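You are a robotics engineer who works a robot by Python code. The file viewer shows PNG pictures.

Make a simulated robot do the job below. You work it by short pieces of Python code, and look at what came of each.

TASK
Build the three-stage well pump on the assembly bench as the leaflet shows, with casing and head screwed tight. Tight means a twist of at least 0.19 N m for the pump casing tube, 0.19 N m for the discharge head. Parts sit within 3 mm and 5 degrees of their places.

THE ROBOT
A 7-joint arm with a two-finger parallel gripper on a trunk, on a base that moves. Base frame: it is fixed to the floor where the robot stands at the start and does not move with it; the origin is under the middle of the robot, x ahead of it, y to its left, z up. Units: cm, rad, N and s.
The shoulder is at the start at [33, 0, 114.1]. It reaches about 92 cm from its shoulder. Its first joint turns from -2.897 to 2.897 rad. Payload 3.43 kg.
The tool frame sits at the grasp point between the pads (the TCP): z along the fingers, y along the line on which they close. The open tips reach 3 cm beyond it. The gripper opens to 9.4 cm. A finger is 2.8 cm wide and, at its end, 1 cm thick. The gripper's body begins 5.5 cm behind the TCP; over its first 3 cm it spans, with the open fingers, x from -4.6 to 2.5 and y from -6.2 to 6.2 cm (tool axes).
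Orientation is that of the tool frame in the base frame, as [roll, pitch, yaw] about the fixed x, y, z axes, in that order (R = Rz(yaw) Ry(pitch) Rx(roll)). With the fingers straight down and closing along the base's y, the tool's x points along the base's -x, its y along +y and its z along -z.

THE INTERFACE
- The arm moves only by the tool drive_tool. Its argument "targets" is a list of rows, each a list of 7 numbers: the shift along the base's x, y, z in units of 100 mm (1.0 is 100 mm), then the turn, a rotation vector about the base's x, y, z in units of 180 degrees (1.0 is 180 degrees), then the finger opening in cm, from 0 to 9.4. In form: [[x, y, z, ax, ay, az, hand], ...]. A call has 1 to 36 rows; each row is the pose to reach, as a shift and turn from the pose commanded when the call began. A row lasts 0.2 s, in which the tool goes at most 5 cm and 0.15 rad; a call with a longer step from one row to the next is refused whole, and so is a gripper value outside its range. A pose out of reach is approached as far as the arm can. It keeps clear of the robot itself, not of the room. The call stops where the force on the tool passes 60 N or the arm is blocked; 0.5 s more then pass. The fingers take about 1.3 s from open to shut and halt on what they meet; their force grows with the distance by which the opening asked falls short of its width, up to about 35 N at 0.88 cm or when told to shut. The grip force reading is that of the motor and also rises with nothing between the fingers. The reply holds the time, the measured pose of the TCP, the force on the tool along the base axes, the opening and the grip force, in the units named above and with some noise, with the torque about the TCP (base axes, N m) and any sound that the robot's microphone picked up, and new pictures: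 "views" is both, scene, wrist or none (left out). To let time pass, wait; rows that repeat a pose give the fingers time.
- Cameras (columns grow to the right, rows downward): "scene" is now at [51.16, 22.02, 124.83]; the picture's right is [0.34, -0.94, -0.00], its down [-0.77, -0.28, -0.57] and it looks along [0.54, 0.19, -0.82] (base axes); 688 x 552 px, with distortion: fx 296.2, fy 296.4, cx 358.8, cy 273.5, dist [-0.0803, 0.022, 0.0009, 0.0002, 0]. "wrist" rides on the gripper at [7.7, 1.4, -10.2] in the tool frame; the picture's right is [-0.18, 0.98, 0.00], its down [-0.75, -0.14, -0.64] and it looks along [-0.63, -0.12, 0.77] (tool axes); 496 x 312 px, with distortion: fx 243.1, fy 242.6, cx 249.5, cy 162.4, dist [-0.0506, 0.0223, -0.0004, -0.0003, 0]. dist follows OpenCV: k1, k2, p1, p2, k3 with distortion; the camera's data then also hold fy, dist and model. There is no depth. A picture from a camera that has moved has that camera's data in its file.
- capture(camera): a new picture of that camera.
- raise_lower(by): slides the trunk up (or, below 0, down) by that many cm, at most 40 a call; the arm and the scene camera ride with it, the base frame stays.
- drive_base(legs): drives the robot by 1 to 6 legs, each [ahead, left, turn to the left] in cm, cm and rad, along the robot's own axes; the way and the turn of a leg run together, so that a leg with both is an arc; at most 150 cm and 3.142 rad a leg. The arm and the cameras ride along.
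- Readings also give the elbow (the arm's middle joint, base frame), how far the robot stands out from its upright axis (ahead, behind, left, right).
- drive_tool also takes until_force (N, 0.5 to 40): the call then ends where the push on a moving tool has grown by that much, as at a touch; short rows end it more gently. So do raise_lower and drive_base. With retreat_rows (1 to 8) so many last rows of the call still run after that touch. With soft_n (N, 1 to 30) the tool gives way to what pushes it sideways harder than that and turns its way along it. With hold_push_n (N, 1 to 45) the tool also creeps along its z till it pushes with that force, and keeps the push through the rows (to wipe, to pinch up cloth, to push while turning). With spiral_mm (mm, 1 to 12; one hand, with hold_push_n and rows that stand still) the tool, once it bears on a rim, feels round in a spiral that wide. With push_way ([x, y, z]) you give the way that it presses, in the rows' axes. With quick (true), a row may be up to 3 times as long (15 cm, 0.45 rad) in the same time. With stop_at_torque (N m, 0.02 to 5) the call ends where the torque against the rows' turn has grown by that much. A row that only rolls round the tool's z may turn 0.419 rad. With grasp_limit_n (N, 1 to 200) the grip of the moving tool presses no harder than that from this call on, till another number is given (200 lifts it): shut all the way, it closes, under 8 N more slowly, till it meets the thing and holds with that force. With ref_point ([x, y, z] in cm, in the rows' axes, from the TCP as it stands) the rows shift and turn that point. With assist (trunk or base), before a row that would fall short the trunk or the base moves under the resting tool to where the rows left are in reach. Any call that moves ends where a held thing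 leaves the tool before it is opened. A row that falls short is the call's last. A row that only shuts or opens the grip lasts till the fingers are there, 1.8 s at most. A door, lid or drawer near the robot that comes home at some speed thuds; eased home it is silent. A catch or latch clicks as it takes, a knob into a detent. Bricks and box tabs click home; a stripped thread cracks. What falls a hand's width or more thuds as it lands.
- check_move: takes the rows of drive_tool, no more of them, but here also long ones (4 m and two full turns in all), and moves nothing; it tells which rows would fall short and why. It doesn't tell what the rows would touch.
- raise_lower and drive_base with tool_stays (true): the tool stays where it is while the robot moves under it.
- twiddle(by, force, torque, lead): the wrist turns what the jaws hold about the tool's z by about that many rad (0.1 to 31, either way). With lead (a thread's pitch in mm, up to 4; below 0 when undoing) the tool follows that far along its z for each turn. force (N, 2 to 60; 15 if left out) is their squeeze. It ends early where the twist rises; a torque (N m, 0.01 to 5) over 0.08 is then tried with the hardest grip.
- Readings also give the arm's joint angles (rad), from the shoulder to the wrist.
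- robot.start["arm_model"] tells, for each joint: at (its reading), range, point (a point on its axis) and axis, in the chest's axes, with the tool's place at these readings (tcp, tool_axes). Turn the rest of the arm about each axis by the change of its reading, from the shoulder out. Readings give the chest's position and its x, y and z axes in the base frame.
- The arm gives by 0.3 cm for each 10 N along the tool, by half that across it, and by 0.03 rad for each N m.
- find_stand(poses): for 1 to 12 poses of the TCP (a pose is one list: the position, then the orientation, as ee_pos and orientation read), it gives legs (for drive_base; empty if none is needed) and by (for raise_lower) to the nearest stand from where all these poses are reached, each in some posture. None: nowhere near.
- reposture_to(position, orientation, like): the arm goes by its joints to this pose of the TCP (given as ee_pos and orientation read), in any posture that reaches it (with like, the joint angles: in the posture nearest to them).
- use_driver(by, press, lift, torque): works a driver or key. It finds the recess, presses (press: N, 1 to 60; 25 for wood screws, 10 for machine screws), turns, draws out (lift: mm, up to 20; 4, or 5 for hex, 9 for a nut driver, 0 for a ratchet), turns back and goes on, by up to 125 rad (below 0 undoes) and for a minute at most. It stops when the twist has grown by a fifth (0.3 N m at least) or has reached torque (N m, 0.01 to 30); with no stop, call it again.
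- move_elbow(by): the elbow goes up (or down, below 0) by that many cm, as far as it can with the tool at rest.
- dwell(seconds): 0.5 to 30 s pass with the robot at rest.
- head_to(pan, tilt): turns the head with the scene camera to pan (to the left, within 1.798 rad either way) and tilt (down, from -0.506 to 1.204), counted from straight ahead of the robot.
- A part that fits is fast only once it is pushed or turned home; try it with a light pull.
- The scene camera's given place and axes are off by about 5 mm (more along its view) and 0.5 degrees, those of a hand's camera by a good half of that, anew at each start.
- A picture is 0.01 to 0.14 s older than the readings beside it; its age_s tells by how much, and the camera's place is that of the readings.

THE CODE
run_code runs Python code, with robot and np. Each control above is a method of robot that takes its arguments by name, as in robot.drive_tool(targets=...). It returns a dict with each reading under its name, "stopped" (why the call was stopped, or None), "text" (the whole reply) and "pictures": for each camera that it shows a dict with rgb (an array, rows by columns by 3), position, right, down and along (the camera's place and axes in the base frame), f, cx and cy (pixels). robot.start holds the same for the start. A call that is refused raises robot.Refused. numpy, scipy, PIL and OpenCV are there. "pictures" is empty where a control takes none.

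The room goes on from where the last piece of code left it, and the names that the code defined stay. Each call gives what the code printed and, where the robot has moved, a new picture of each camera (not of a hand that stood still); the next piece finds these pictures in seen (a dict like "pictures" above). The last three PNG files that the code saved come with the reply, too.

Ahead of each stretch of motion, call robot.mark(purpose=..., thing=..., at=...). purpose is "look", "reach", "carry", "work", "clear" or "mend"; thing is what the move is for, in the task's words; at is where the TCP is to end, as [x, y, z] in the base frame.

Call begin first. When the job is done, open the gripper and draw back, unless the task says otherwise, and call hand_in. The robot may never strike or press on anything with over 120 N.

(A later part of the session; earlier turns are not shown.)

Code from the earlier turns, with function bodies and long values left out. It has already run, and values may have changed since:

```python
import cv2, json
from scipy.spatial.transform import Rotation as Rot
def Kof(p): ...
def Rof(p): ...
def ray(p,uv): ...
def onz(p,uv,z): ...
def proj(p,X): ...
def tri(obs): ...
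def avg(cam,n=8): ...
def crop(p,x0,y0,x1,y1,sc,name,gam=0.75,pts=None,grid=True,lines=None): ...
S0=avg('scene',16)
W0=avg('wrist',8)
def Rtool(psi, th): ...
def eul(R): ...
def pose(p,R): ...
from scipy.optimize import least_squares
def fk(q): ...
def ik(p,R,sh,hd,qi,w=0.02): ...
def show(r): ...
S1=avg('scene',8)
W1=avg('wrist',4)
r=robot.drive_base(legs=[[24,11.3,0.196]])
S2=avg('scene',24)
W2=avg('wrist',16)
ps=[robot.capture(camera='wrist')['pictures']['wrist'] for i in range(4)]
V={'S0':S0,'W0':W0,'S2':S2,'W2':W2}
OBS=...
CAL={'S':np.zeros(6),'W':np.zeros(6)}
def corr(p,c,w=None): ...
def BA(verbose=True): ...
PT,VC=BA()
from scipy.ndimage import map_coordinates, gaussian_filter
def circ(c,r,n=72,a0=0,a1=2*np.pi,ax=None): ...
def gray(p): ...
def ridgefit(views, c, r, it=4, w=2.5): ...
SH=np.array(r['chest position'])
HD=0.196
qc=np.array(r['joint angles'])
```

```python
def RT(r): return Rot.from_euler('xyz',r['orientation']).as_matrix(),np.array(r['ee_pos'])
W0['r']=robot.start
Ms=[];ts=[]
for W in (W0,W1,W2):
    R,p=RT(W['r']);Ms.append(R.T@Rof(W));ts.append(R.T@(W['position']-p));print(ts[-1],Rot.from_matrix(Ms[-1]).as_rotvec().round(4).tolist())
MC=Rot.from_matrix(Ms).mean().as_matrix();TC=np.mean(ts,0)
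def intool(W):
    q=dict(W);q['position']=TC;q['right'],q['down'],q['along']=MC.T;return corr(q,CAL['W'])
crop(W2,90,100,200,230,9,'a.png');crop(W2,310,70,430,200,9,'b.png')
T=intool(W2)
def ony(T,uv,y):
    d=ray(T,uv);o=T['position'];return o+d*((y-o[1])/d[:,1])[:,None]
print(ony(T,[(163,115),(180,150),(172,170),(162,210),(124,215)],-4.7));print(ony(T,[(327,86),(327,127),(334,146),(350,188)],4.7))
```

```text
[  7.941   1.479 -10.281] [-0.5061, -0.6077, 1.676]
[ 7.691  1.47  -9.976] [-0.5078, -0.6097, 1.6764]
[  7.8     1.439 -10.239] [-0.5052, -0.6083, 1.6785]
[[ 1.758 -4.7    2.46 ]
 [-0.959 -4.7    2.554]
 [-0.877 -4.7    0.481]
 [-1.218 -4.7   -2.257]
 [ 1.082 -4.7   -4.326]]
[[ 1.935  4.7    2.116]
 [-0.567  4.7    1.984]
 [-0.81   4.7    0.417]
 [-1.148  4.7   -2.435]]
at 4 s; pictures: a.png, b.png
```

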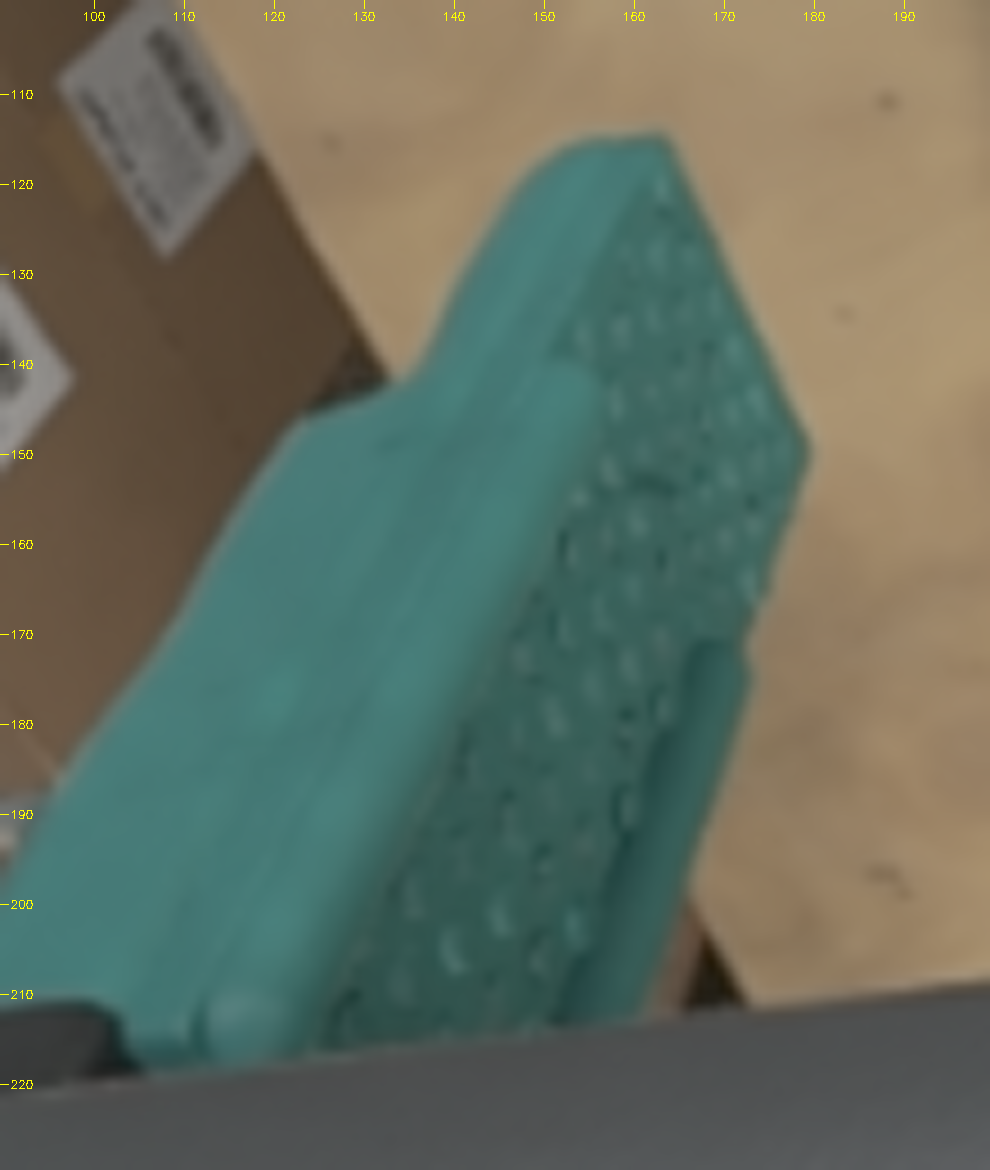

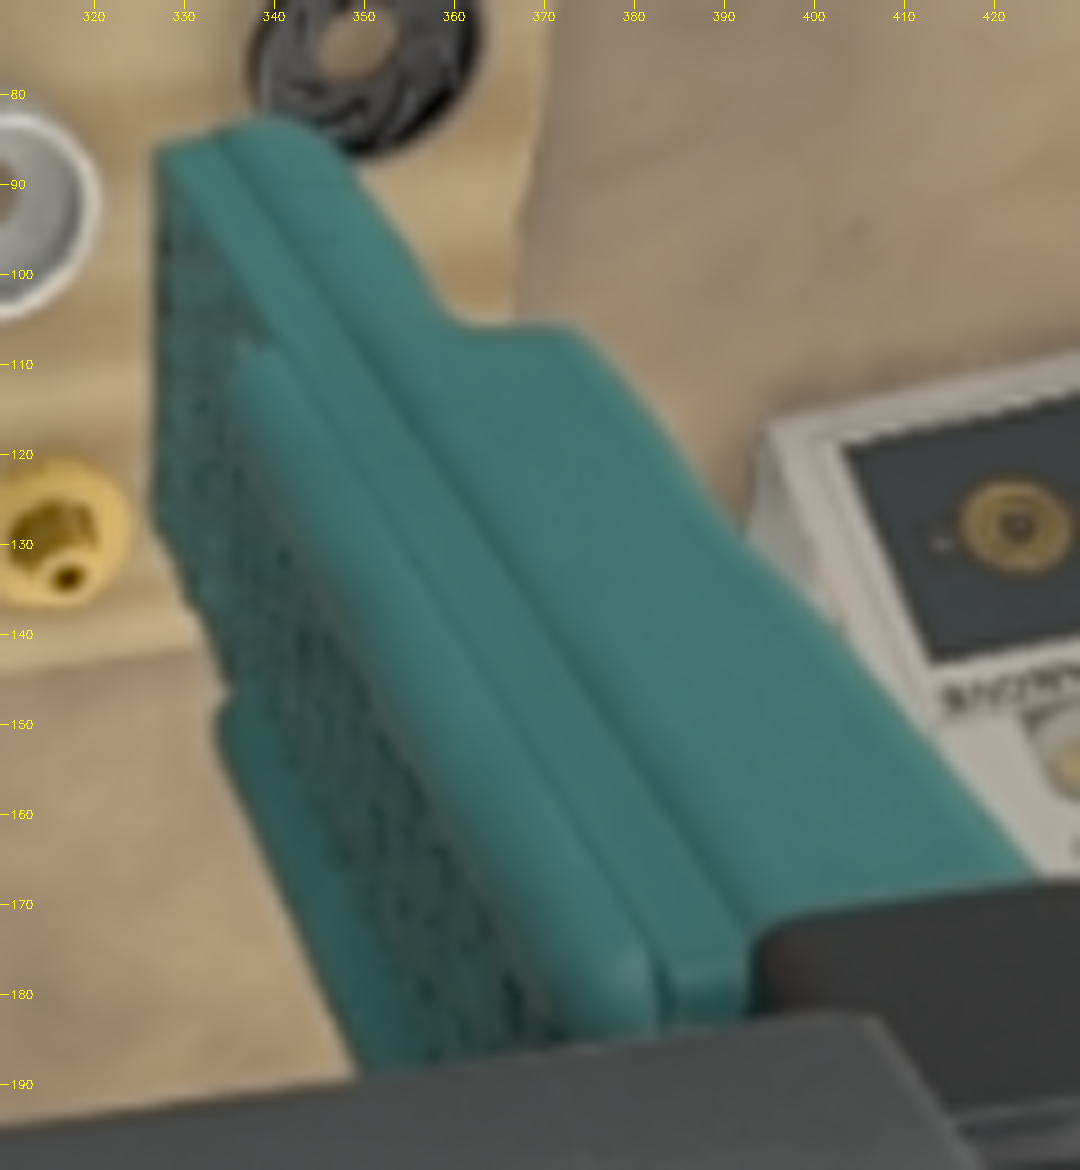

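```python
for p in (S0,S1,S2,W0,W1,W2,seen['wrist'],seen['scene'],r['pictures']['scene'],robot.start['pictures']['wrist']): print(p['position'],np.round(p['along'],4).tolist(),np.round(p['right'],4).tolist())
for W in (W0,W1,W2):
    rr=W['r'];A=np.array(rr['chest axes']).T;a,b,_=fk(np.array(rr['joint angles']));print(rr['ee_pos'],A@a+rr['chest position'],a,rr['chest position'],rr['robot x, y, heading'])
import time
time.sleep(1);p=robot.capture(camera='wrist')['pictures']['wrist'];print(p['position'],p['age_s'])
```

```text
[ 51.16  22.02 124.83] [0.5353, 0.1939, -0.8221] [0.3406, -0.9402, -0.0001]
[ 51.16  22.02 132.69] [0.5353, 0.1939, -0.8221] [0.3406, -0.9402, 0.0]
[ 68.71  45.08 132.68] [0.4874, 0.2941, -0.8222] [0.5165, -0.8563, -0.0001]
[ 53.95 -20.17 125.57] [0.6307, -0.1177, -0.7671] [0.1839, 0.983, 0.0003]
[ 54.09 -20.2  133.42] [0.6307, -0.1184, -0.7669] [0.1847, 0.9828, 0.0002]
[ 79.7    4.23 133.59] [0.6411, 0.0066, -0.7675] [-0.0087, 1.0, 0.0014]
[ 79.7    4.23 133.59] [0.6411, 0.0066, -0.7675] [-0.0087, 1.0, 0.0014]
[ 68.71  45.08 132.68] [0.4874, 0.2941, -0.8222] [0.5165, -0.8563, -0.0001]
[ 68.71  45.08 132.68] [0.4874, 0.2941, -0.8222] [0.5165, -0.8563, -0.0001]
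[ 53.95 -20.17 125.57] [0.6307, -0.1177, -0.7671] [0.1839, 0.983, 0.0003]
[61.89, -21.66, 115.29] [ 61.762 -21.7   115.331] [ 28.851 -21.63    1.307] [32.91, -0.07, 114.03] [0.05, -0.16, 0.004]
[61.76, -21.68, 123.43] [ 61.9   -21.668 123.382] [ 28.79  -21.728   1.388] [33.11, 0.06, 122.0] [0.05, -0.16, 0.004]
[87.63, 4.34, 123.35] [ 87.643   4.352 123.472] [ 28.833 -21.633   1.46 ] [55.16, 19.98, 122.02] [22.63, 13.54, 0.198]
[ 79.7    4.23 133.59] 0.02
at 4 s; pictures: none, as the robot has not moved
```

```python
TC=np.array([7.72,1.43,-10.2]);LOG=[]
TH=0.58
def tool_of(p):
    R=Rof(p)@MC.T;return R,np.array(p['position'])-R@TC
def look(name,r=None,n=8):
    p=avg('wrist',n);V[name]=p
    if r is not None: p['r']=r;LOG.append((r,{k:p[k] for k in('position','right','down','along')}))
    R,t=tool_of(p);print(name,'tcp',t,'psi %.3f th %.3f side %.4f'%(np.arctan2(R[1,0],R[0,0]),np.arcsin(R[2,0]),R[2,1]));return p
for W in (W0,W1,W2): LOG.append((W['r'],W))
def gpoint(th,fwd,gap):
    up=np.array([np.sin(th),0,-np.cos(th)]);h=np.array([np.cos(th),0,np.sin(th)])
    return np.array([-1.4,0,3])+fwd*h-gap*up
R=Rtool(-0.3,TH);G=gpoint(TH,.3,.3)
tp=np.array([99.69,2.81,81.1])-R@G;print(tp)
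tp2=tp+np.array([1.5,-0.5,15.])
q,e,el=ik(tp2,R,SH,HD,np.array([1.6,1.4,-1.9,2.3,.8,-1.5,-1.7]));print(q,e,el)
robot.mark(purpose='reach',thing='first stage bowl',at=tp.tolist())
try:
    r=robot.reposture_to(position=tp2.tolist(),orientation=eul(R).tolist(),like=q.tolist());print(r['text'])
    W3=look('W3',r)
except robot.Refused as ex: print('refused',ex)
```

```text
[98.952  3.038 84.677]
[ 1.62   1.599 -1.892  2.383  0.758 -1.212 -1.68 ] 1.3347924988021868e-05 [ 64.077 -16.225 121.908]
time_s: 10.9
ee_pos: [100.43, 2.51, 99.72]
orientation: [3.138, -0.581, -0.294]
wrist_force: [-0.1, 0.1, -0.6]
moment: [0.01, 0.03, 0.03]
opening: 9.41
gripper_force: 0.1
joint angles: [1.621, 1.6, -1.89, 2.386, 0.756, -1.211, -1.684]
elbow: [63.99, -16.26, 121.66]
trunk travel left (down, up): [-41.5, 19.5]
robot x, y, heading: [22.58, 13.51, 0.198]
stands out: [79.2, 45.0, 32.4, 44.4]
chest position: [55.1, 19.85, 121.88]
chest axes: [[0.9811, 0.1936, -0.0001], [-0.1936, 0.9811, 0.0001], [0.0002, 0.0, 1.0]]
head pan, tilt: [0.347, 0.965]
W3 tcp [100.285   2.527  99.66 ] psi -0.292 th 0.585 side 0.0020
at 11 s; pictures: scene, wrist
```

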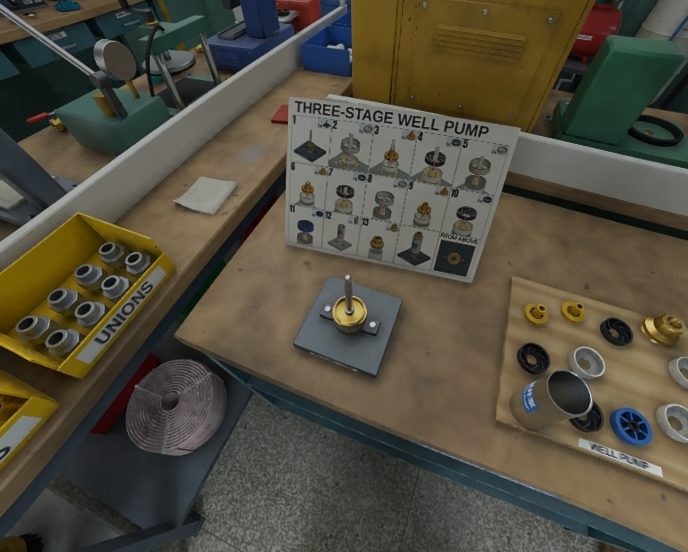

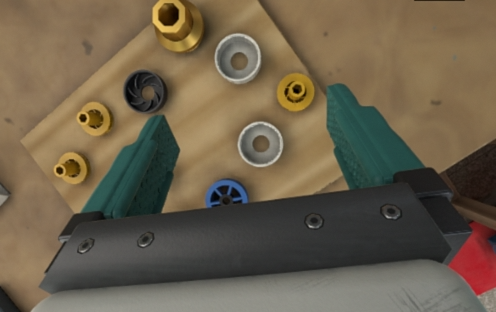

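```python
W3=look('W3',None,24);W3['r']=r
C3=corr(W3,CAL['W'])
pp={n:proj(C3,X)[0].round(1).tolist() for n,X in PT.items() if n in('impA','impB','impC','blue','bBL','st2','bFR')};print(pp)
crop(W3,200,20,330,180,8,'a.png',pts=list(pp.values()))
crop(W3,10,0,215,200,6,'b.png',pts=list(pp.values()))
crop(W3,272,68,320,116,20,'c.png')
```

```text
W3 tcp [100.285   2.527  99.66 ] psi -0.292 th 0.585 side 0.0020
{'impA': [63.1, 170.8], 'impB': [86.4, 119.4], 'impC': [298.1, 91.3], 'blue': [228.0, 201.3], 'bBL': [23.7, 141.4], 'bFR': [367.2, 159.1], 'st2': [91.1, 48.9]}
at 11 s; pictures: a.png, b.png, c.png
```

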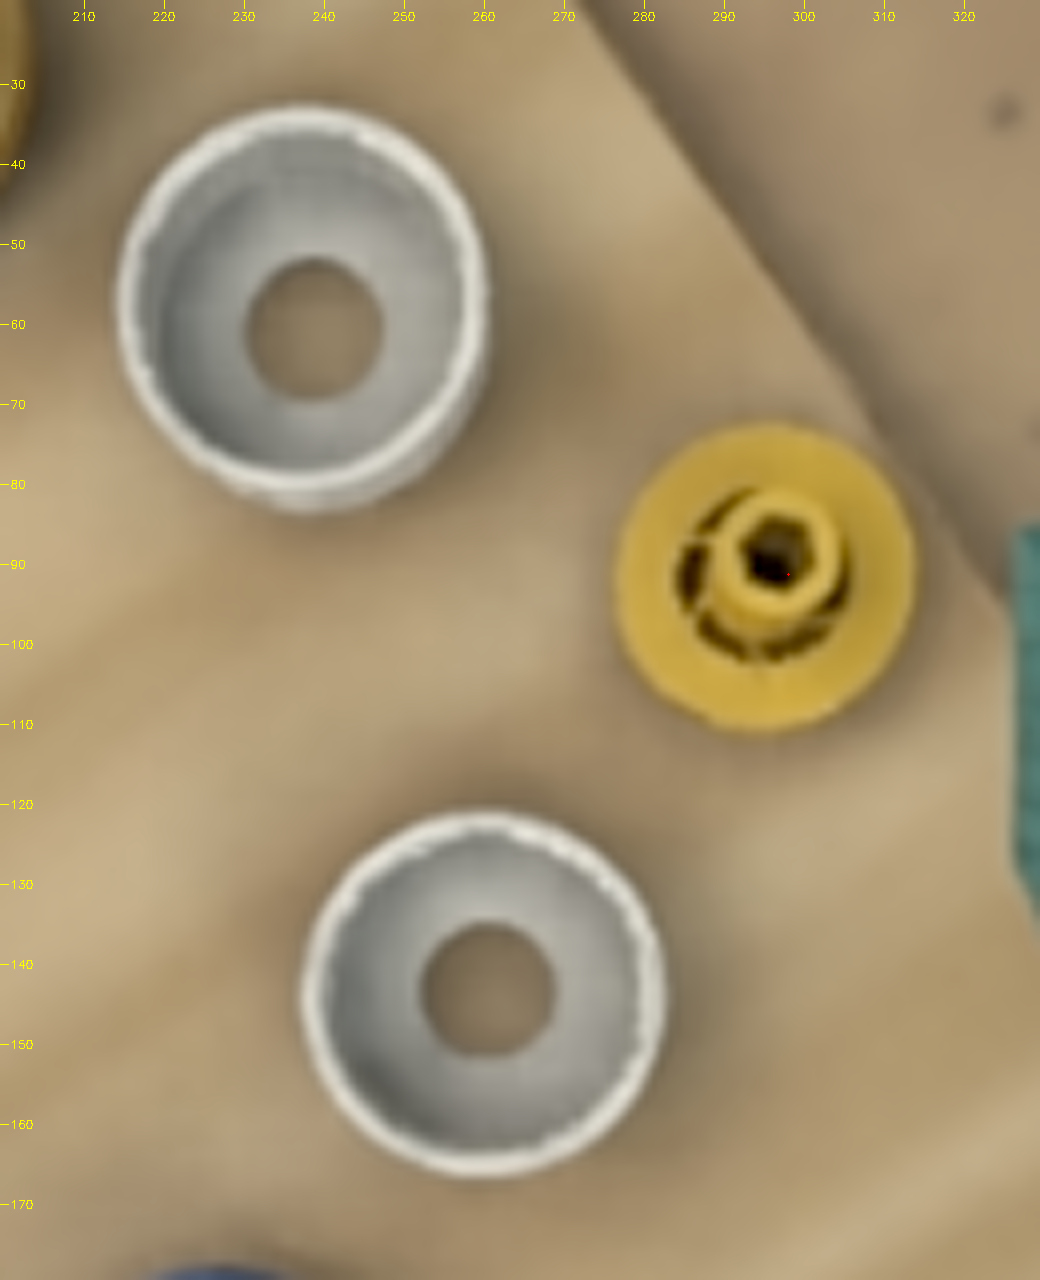

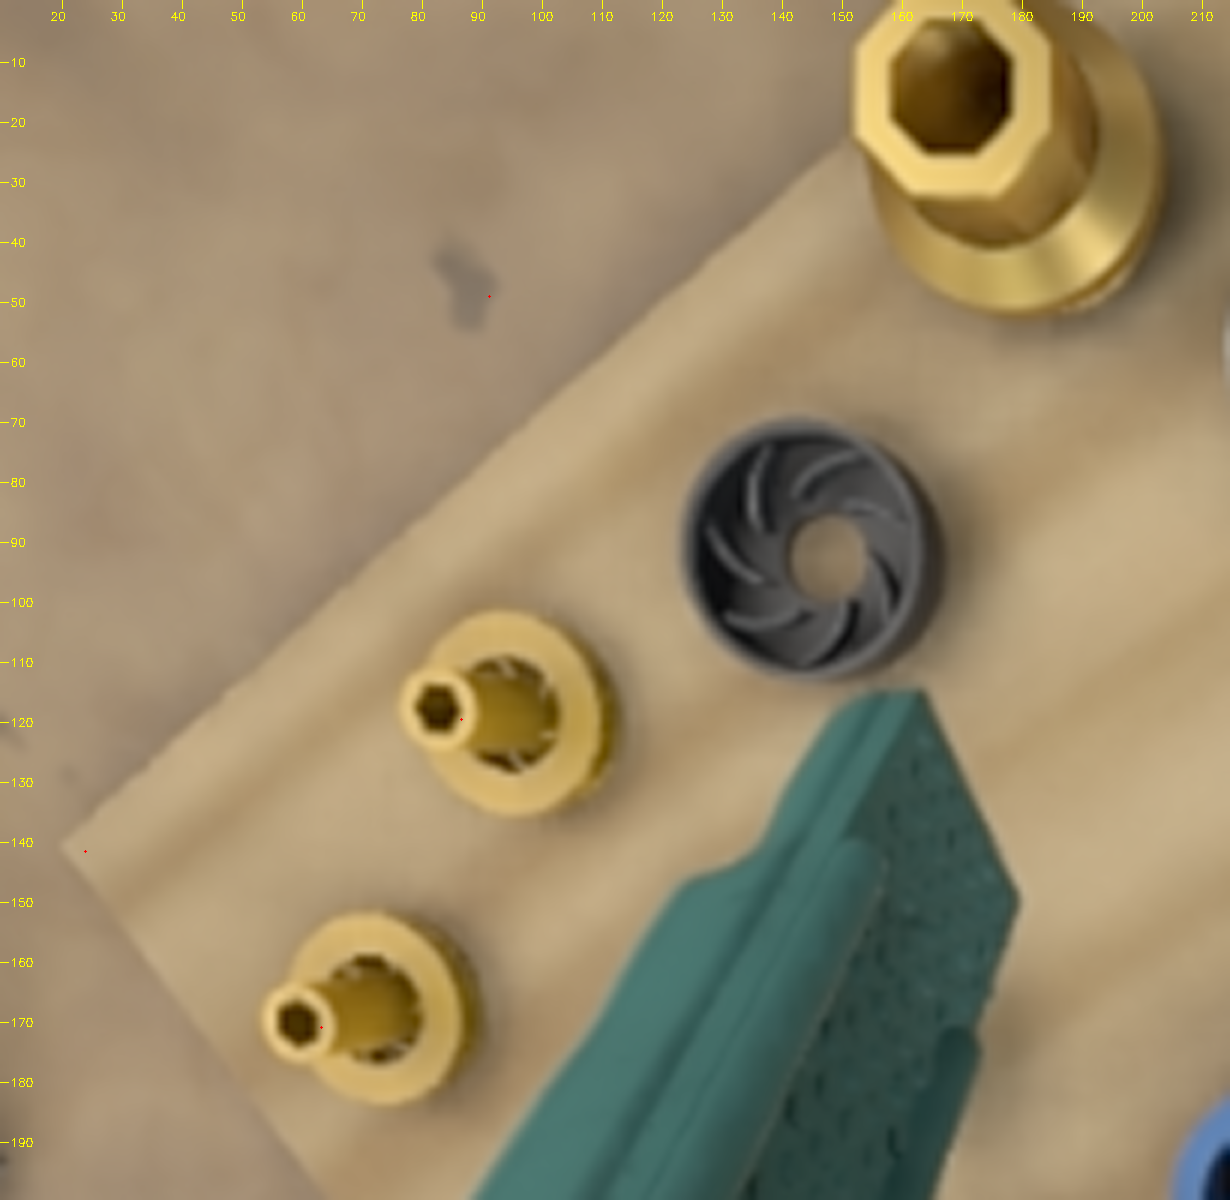

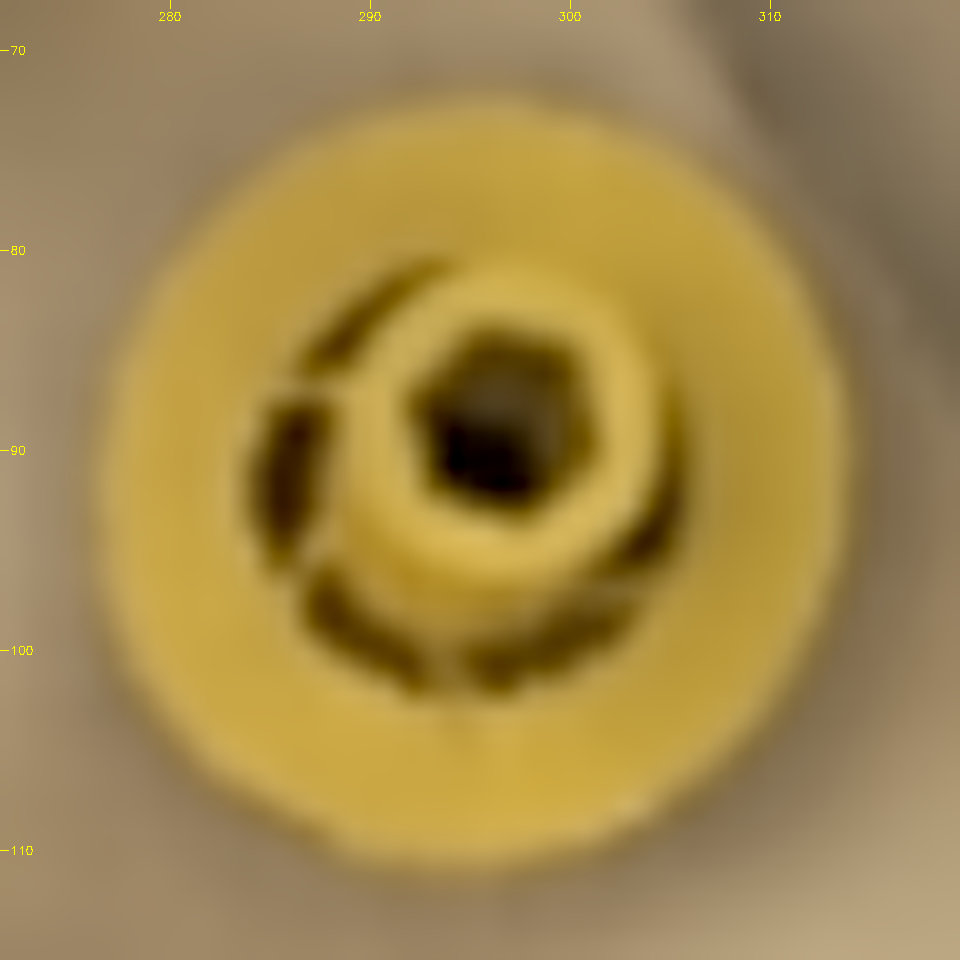

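```python
OBS['impA']['W3']=(59.3,170.1);OBS['impB']['W3']=(82.6,117.6);OBS['impC']['W3']=(296.6,88.6);OBS['bBL']['W3']=(19.7,140.7);OBS['st2']['W3']=(87.3,47.3)
OBS['head']={'W3':(168,14),'W2':(252.3,151),'S2':(674.4,323.4)}
def ridge1(p,c,r,w=3,it=4):
    x=np.r_[c[:2],r];z=c[2]
    for k in range(it):
        g=gray(p);u=proj(p,circ([*x[:2],z],x[2],73)[:-1]);n=proj(p,circ([*x[:2],z],x[2]+.01,73)[:-1])-u;n/=np.linalg.norm(n,axis=1)[:,None]
        t=np.linspace(-w,w,61);S=u[:,None]+n[:,None]*t[None,:,None]
        v=map_coordinates(g,[S[...,1],S[...,0]],order=3,mode='nearest');j=v.argmax(1);ok=(j>0)&(j<60)&(u[:,0]<g.shape[1]-3)&(u[:,0]>2)&(u[:,1]>2)
        E=onz(p,S[np.arange(72),j][ok],z)[:,:2]
        s=least_squares(lambda x:np.linalg.norm(E-x[:2],axis=1)-x[2],x,loss='cauchy',f_scale=.04);x=s.x;w=max(1.8,w*.7)
    return np.r_[x[:2],z],x[2]
VC['W3']=C3
for n,c,r0,vs in [('bowlL',[102.465,17.72,82.95],2.56,['S0','S2','W2']),('bowlFar',[110.04,.8,82.95],2.56,['S0','W2','W3']),('bowlFront',[99.69,2.81,82.95],2.56,['S0','W2','W3']),('tube',[89.94,24.94,92.87],2.92,['S0','S2','W2'])]:
    OBS[n]={}
    for v in vs:
        cc,rr=ridge1(VC[v],np.array(c),r0,w=4 if v=='W3' else 2);OBS[n][v]=tuple(proj(VC[v],cc)[0]);print(n,v,cc,rr)
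import inspect
def BA(verbose=True,only=None):
    names=[n for n in OBS if len(OBS[n])>1];vs=[v for v in V if any(v in OBS[n] for n in names)]
    X0=np.array([tri([(V[v],uv) for v,uv in OBS[n].items()])[0] for n in names])
    Vl={v:{k:a for k,a in V[v].items() if k not in('rgb','f32','r')} for v in vs}
    def unpack(x):
        cs={'S':x[:6],'W':x[6:12]};b=x[12:15];w=x[15:15+6*len(vs)].reshape(-1,6);X=x[15+6*len(vs):].reshape(-1,3)
        out={}
        for i,v in enumerate(vs):
            ww=w[i].copy()
            if v in('S0','W0','S1','W1'):
                p=V[v]['position'];ww[:2]+=b[:2]+b[2]*np.array([-p[1],p[0]]);ww[5]+=b[2]
            out[v]=corr(Vl[v],cs[v[0]],ww)
        return cs,b,w,X,out
    idx={v:[i for i,n in enumerate(names) if v in OBS[n]] for v in vs}
    uv={v:np.array([OBS[names[i]][v] for i in idx[v]]) for v in vs}
    sg={v:np.array([0.12 if names[i][:3] in('imp','bow','blu','tub','dif','tip','bol','rin') else 0.4 for i in idx[v]])[:,None] for v in vs}
    def f(x):
        cs,b,w,X,out=unpack(x)
        res=[((proj(out[v],X[idx[v]])-uv[v])/sg[v]/(1.5 if v[0]=='S' else 1)).ravel() for v in vs if idx[v]]
        return np.concatenate(res+[cs['S']/np.array([.4,.4,.7,.008,.008,.008]),cs['W']/np.array([.25,.25,.45,.005,.005,.005]),b/np.array([.1,.1,.002]),(w/np.array([.015,.015,.015,.0005,.0005,.0005])).ravel()])
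    r=least_squares(f,np.r_[CAL['S'],CAL['W'],np.zeros(3+6*len(vs)),X0.ravel()],loss='soft_l1',f_scale=2,x_scale='jac')
    cs,b,w,X,out=unpack(r.x);sd=np.sqrt(np.diag(np.linalg.inv(r.jac.T@r.jac)))
    if verbose:
        print('S',cs['S'][:3],np.degrees(cs['S'][3:]),sd[:3],np.degrees(sd[3:6]));print('W',cs['W'][:3],np.degrees(cs['W'][3:]),sd[6:9],np.degrees(sd[9:12]));print('b',b,'cost',r.cost)
        for i,n in enumerate(names):
            if only is None or any(o in OBS[n] for o in only): print(n,X[i],sd[15+6*len(vs)+3*i:][:3].round(2),{v:(proj(out[v],X[i])[0]-u).round(1).tolist() for v,u in OBS[n].items()})
    CAL.update(cs);return dict(zip(names,X)),{v:{**V[v],**out[v]} for v in vs}
PT,VC=BA()
T=intool(W2)
print(onz(T,[(163.3,114.5),(179.5,150),(327,86),(326.7,127.5)],3))
```

```text
bowlL S0 [102.542  17.712  82.95 ] 2.5799960406135716
bowlL S2 [102.478  17.686  82.95 ] 2.5626226866355113
bowlL W2 [102.515  17.74   82.95 ] 2.564541920889824
bowlFar S0 [109.94    0.859  82.95 ] 2.5722429239383295
bowlFar W2 [110.008   0.798  82.95 ] 2.5685197115619522
bowlFar W3 [110.381   0.988  82.95 ] 2.6099632076276533
bowlFront S0 [99.655  2.849 82.95 ] 2.5689363376619436
bowlFront W2 [99.67   2.794 82.95 ] 2.559237985506217
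bowlFront W3 [99.944  2.99  82.95 ] 2.6023467602700197
tube S0 [89.936 24.905 92.87 ] 2.9256201241680944
tube S2 [89.852 24.94  92.87 ] 2.8777821145588436
tube W2 [89.961 24.959 92.87 ] 2.931420356532841
S [ 0.607  0.149 -0.141] [-0.356  0.075  0.144] [0.164 0.194 0.325] [0.117 0.158 0.152]
W [0.165 0.095 0.01 ] [-0.475  0.141  0.098] [0.065 0.148 0.324] [0.134 0.1   0.129]
b [-0.011  0.008 -0.   ] cost 22.291236996321956
labBL [89.771 16.591 81.693] [0.12 0.07 0.36] {'S0': [-0.2, -0.5], 'W0': [-0.4, 0.1], 'S2': [0.1, -0.0], 'W2': [0.2, -0.3]}
labFL [88.508 16.304 81.508] [0.12 0.07 0.36] {'S0': [-0.2, 0.3], 'W0': [0.3, 0.2], 'S2': [-0.3, 0.3], 'W2': [-0.4, 0.2]}
labBR [91.92   4.705 81.565] [0.12 0.08 0.37] {'S0': [-0.1, 0.0], 'S2': [0.1, -0.4], 'W2': [-0.1, -0.2]}
labFR [90.585  4.457 81.541] [0.12 0.08 0.37] {'S0': [0.0, -0.3], 'S2': [-0.2, 0.2], 'W2': [-0.1, 0.0]}
impA [108.071  27.891  84.342] [0.12 0.07 0.35] {'S0': [-0.0, 0.0], 'W0': [0.0, 0.0], 'S2': [-0.0, 0.1], 'W3': [-0.0, -0.0]}
impB [112.375  21.376  84.332] [0.12 0.07 0.35] {'S0': [0.1, -0.0], 'S2': [-0.1, 0.1], 'W2': [0.0, 0.1], 'W3': [0.0, 0.0]}
impC [103.631  -3.493  84.31 ] [0.11 0.04 0.35] {'S0': [0.2, 0.3], 'W2': [-0.1, 0.2], 'W3': [-0.1, 0.1]}
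blue [95.276  9.85  83.187] [0.11 0.04 0.35] {'S0': [0.1, -0.1], 'S2': [-0.1, 0.0], 'W2': [-0.0, -0.0]}
bBL [115.231  34.179  81.432] [0.15 0.12 0.37] {'S0': [-0.3, -0.2], 'W0': [-0.1, -0.3], 'S2': [0.2, 0.2], 'W3': [-0.1, -0.0]}
bFR [92.55  -8.177 81.343] [0.14 0.07 0.38] {'S0': [-0.3, 0.9], 'W0': [0.1, 0.7], 'W2': [-0.0, -0.1]}
bBR [121.728  -3.073  81.513] [0.37 0.14 0.49] {'S0': [-0.3, -0.3], 'W2': [-0.2, -0.1]}
st1 [88.319  3.486 80.249] [0.13 0.08 0.41] {'S0': [-0.1, -0.1], 'W2': [-0.0, -0.0]}
st2 [122.023  18.766  80.329] [0.16 0.1  0.38] {'S0': [0.0, 0.2], 'S2': [0.2, 0.0], 'W2': [0.3, -0.4], 'W3': [-0.0, -0.2]}
sqTL [110.862  50.395  87.627] [0.21 0.17 0.38] {'S0': [-0.4, 0.2], 'S2': [0.4, -0.2], 'W2': [-0.0, -0.0]}
sqTR [112.677  43.76   87.753] [0.21 0.15 0.38] {'S0': [0.1, 0.0], 'S2': [-0.0, 0.1], 'W2': [0.0, 0.1]}
sqBR [109.418  42.823  81.938] [0.2  0.14 0.39] {'S0': [0.0, -0.1], 'S2': [-0.1, 0.1], 'W2': [-0.0, 0.0]}
sqBL [107.473  49.325  81.998] [0.21 0.16 0.39] {'S0': [-0.1, -0.2], 'S2': [0.1, -0.3], 'W2': [-0.1, -0.2]}
sqC [110.1    46.553  84.833] [0.2  0.15 0.38] {'S0': [0.0, -0.1], 'S2': [-0.0, -0.1], 'W2': [-0.0, -0.1]}
plBR [97.56  51.787 82.275] [0.18 0.16 0.38] {'S0': [-0.1, -0.1], 'S2': [0.0, -0.0], 'W2': [-0.1, -0.1]}
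plFL [79.408 64.58  82.335] [0.24 0.23 0.46] {'S0': [-0.0, 0.0], 'S2': [0.0, -0.0]}
plFR [82.042 49.049 82.376] [0.21 0.15 0.44] {'S0': [0.2, -0.1], 'S2': [-0.2, 0.1]}
plBL [94.829 67.198 82.38 ] [0.32 0.28 0.5 ] {'S0': [0.1, -0.0], 'S2': [-0.1, 0.0]}
boltR [89.136 53.817 84.17 ] [0.18 0.12 0.36] {'S0': [0.0, -0.0], 'S2': [-0.0, 0.0]}
boltL [87.677 62.475 84.089] [0.2  0.14 0.37] {'S0': [-0.0, 0.0], 'S2': [0.0, -0.0]}
tip [88.47  58.171 96.846] [0.19 0.13 0.35] {'S0': [0.1, -0.0], 'S2': [-0.0, 0.0]}
lfTL [111.712  85.416 107.041] [0.52 0.51 0.41] {'S0': [-0.1, 0.1], 'S2': [0.1, -0.1]}
lfTR [123.718  45.333 106.878] [0.45 0.17 0.38] {'S0': [-0.1, 0.1], 'S2': [0.1, -0.0]}
head [116.886   5.631  85.672] [0.15 0.07 0.37] {'W3': [0.2, 0.2], 'W2': [-0.0, 0.4], 'S2': [-0.0, -0.6]}
bowlL [102.591  17.762  83.379] [0.12 0.05 0.35] {'S0': [-0.0, -0.0], 'S2': [0.0, -0.1], 'W2': [-0.0, -0.1]}
bowlFar [110.071   0.974  83.331] [0.12 0.04 0.36] {'S0': [0.0, -0.1], 'W2': [0.1, -0.1], 'W3': [0.0, -0.0]}
bowlFront [99.794  2.947 83.338] [0.1  0.03 0.35] {'S0': [0.0, -0.0], 'W2': [0.1, 0.0], 'W3': [0.1, -0.0]}
tube [90.079 24.919 93.183] [0.12 0.06 0.34] {'S0': [-0.2, 0.1], 'S2': [0.2, -0.1], 'W2': [-0.0, -0.0]}
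[[ 1.321 -4.949  3.   ]
 [-1.484 -4.972  3.   ]
 [ 1.311  4.942  3.   ]
 [-1.52   4.965  3.   ]]
at 11 s; pictures: none, as the robot has not moved
```

```python
def cur():
    return tool_of(robot.capture(camera='wrist')['pictures']['wrist'])
STATE={'open':9.4}
def plan(wps,op=None,v=3.5,w=0.12,acc=1.2,blend=3.0,hold=0,start=None,opfrac=.7):
    R0,p0=cur() if start is None else start
    P=[p0]+[np.array(a[0],float) for a in wps];Rs=[R0]+[a[1] for a in wps]
    for i in range(1,len(Rs)):
        if Rs[i] is None:Rs[i]=Rs[i-1]
    k=v/w;X=np.array([np.r_[p-p0,k*Rot.from_matrix(R@R0.T).as_rotvec()] for p,R in zip(P,Rs)])
    pts=[X[0]]
    for i in range(1,len(X)-1):
        a=X[i-1]-X[i];b=X[i+1]-X[i];d=min(blend,.5*np.linalg.norm(a),.5*np.linalg.norm(b))
        A=X[i]+a/np.linalg.norm(a)*d;B=X[i]+b/np.linalg.norm(b)*d
        pts+=[(1-t)**2*A+2*t*(1-t)*X[i]+t*t*B for t in np.linspace(0,1,12)]
    pts=np.array(pts+[X[-1]]);s=np.r_[0,np.cumsum(np.linalg.norm(np.diff(pts,axis=0),axis=1))];L=s[-1]
    vv=min(v,np.sqrt(max(L,1e-9)*acc));ta=vv/acc;Tt=L/vv+ta;n=max(1,int(np.ceil(Tt)));t=np.arange(1,n+1)/n*Tt
    ss=np.where(t<ta,.5*acc*t*t,np.where(t>Tt-ta,L-.5*acc*(Tt-t)**2,.5*acc*ta*ta+vv*(t-ta)))
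    Y=np.array([np.interp(ss,s,pts[:,j]) for j in range(6)]).T
    o1=STATE['open'] if op is None else op
    rows=[[*(y[:3]/10),*(y[3:]/k/np.pi),o1] for y in Y];rows+= [rows[-1]]*hold
    return [[float(a) for a in r] for r in rows]
def run(rows,**kw):
    global r
    r=robot.drive_tool(targets=rows,**kw);STATE['open']=rows[-1][6]
    p=robot.capture(camera='wrist')['pictures']['wrist'];LOG.append((r,{k:p[k] for k in('position','right','down','along')}))
    R,t=tool_of(p)
    print('n',len(rows),'t',r['time_s'],'stop:',r['stopped'],'| tcp',t,'psi %.3f th %.3f side %.4f'%(np.arctan2(R[1,0],R[0,0]),np.arcsin(R[2,0]),R[2,1]),'F',r['wrist_force'],'M',r['moment'],'open',r['opening'],'gf',r['gripper_force'])
    known=('time_s','ee_pos','orientation','wrist_force','moment','opening','gripper_force','joint angles','elbow','trunk travel','robot x','stands out','chest','head pan')
    for l in r['text'].split('\n'):
        if not l.startswith(known):print('   >>',l)
    return r
def go(wps,op=None,v=3.5,w=0.12,acc=1.2,blend=3.0,hold=0,**kw): return run(plan(wps,op,v,w,acc,blend,hold),**kw)
def grip(op,n=1,**kw): return run([[0,0,0,0,0,0,op]]*n,**kw)
ZB=81.45
R=Rtool(-0.3,TH);tp=np.array([99.79,2.95,ZB])-R@G
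go([(tp+[0,0,2.8],R)],op=6.8,hold=1);print(r['joint angles'],r['elbow'])
W4=look('W4',None,16);W4['r']=r
crop(W4,150,50,380,230,5,'a.png')
```

```text
n 8 t 12.6 stop: None | tcp [99.334  3.235 87.888] psi -0.308 th 0.574 side -0.0039 F [-0.5, -0.7, -0.5] M [0.0, -0.01, -0.02] open 6.81 gf 0.1
   >> joints allow a turn about the tool's z of: [5.934, -1.92]
[1.616, 1.382, -2.145, 2.264, 0.436, -1.166, -1.644] [63.75, -15.35, 112.98]
W4 tcp [99.333  3.248 87.889] psi -0.308 th 0.574 side -0.0041
at 13 s; pictures: scene, wrist, a.png
```

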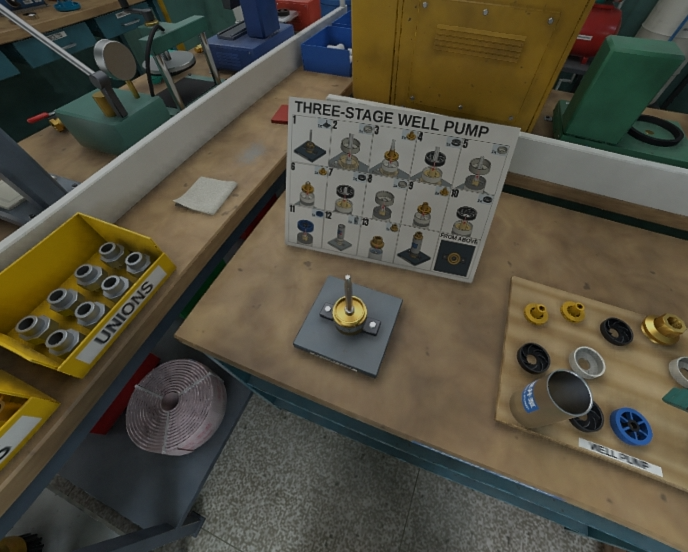

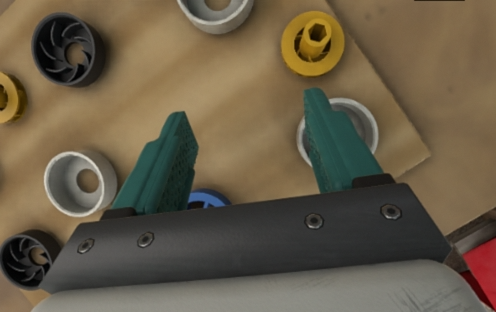

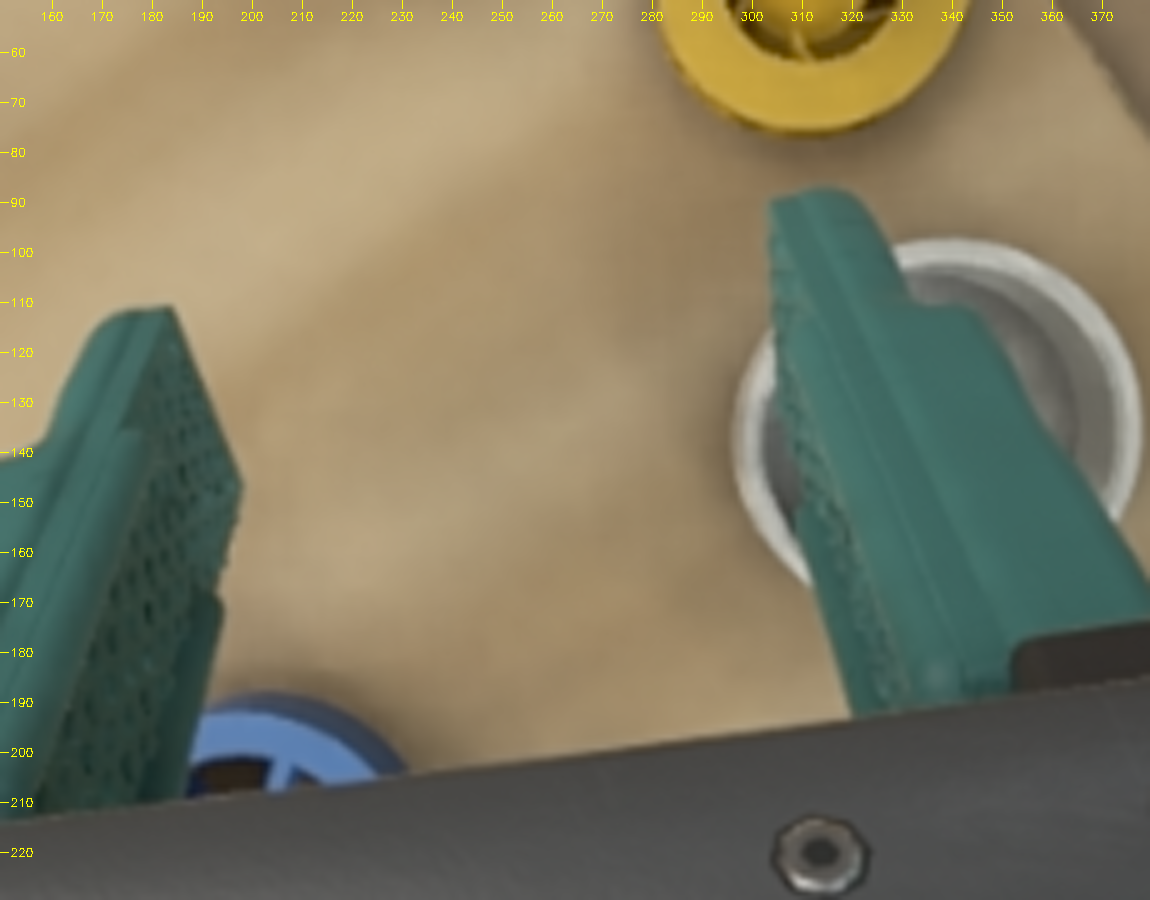

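```python
print(r['text'])
C4=corr(W4,CAL['W'])
L=[proj(C4,circ(PT[n],2.56)) for n in('bowlL','bowlFar','bowlFront','blue')]+[proj(C4,circ(PT['impC'],.8))]
crop(W4,0,0,496,312,2.8,'a.png',lines=L)
print(onz(C4,(337,137),83.34),onz(C4,(429,155),81.45),PT['bFR'])
crop(W4,270,0,440,180,7,'b.png')
crop(W4,0,0,130,300,4.5,'c.png')
```

```text
time_s: 12.6
ee_pos: [99.21, 3.11, 87.82]
orientation: [-3.137, -0.575, -0.308]
wrist_force: [-0.5, -0.7, -0.5]
moment: [0.0, -0.01, -0.02]
opening: 6.81
gripper_force: 0.1
joint angles: [1.616, 1.382, -2.145, 2.264, 0.436, -1.166, -1.644]
elbow: [63.75, -15.35, 112.98]
joints allow a turn about the tool's z of: [5.934, -1.92]
trunk travel left (down, up): [-41.5, 19.5]
robot x, y, heading: [22.58, 13.51, 0.198]
stands out: [77.6, 45.0, 32.4, 44.0]
chest position: [55.1, 19.86, 121.88]
chest axes: [[0.9811, 0.1937, -0.0002], [-0.1937, 0.9811, 0.0001], [0.0002, 0.0, 1.0]]
head pan, tilt: [0.347, 0.965]
[[97.169 -2.163 83.34 ]] [[92.638 -8.163 81.45 ]] [92.55  -8.177 81.343]
at 13 s; pictures: a.png, b.png, c.png
```

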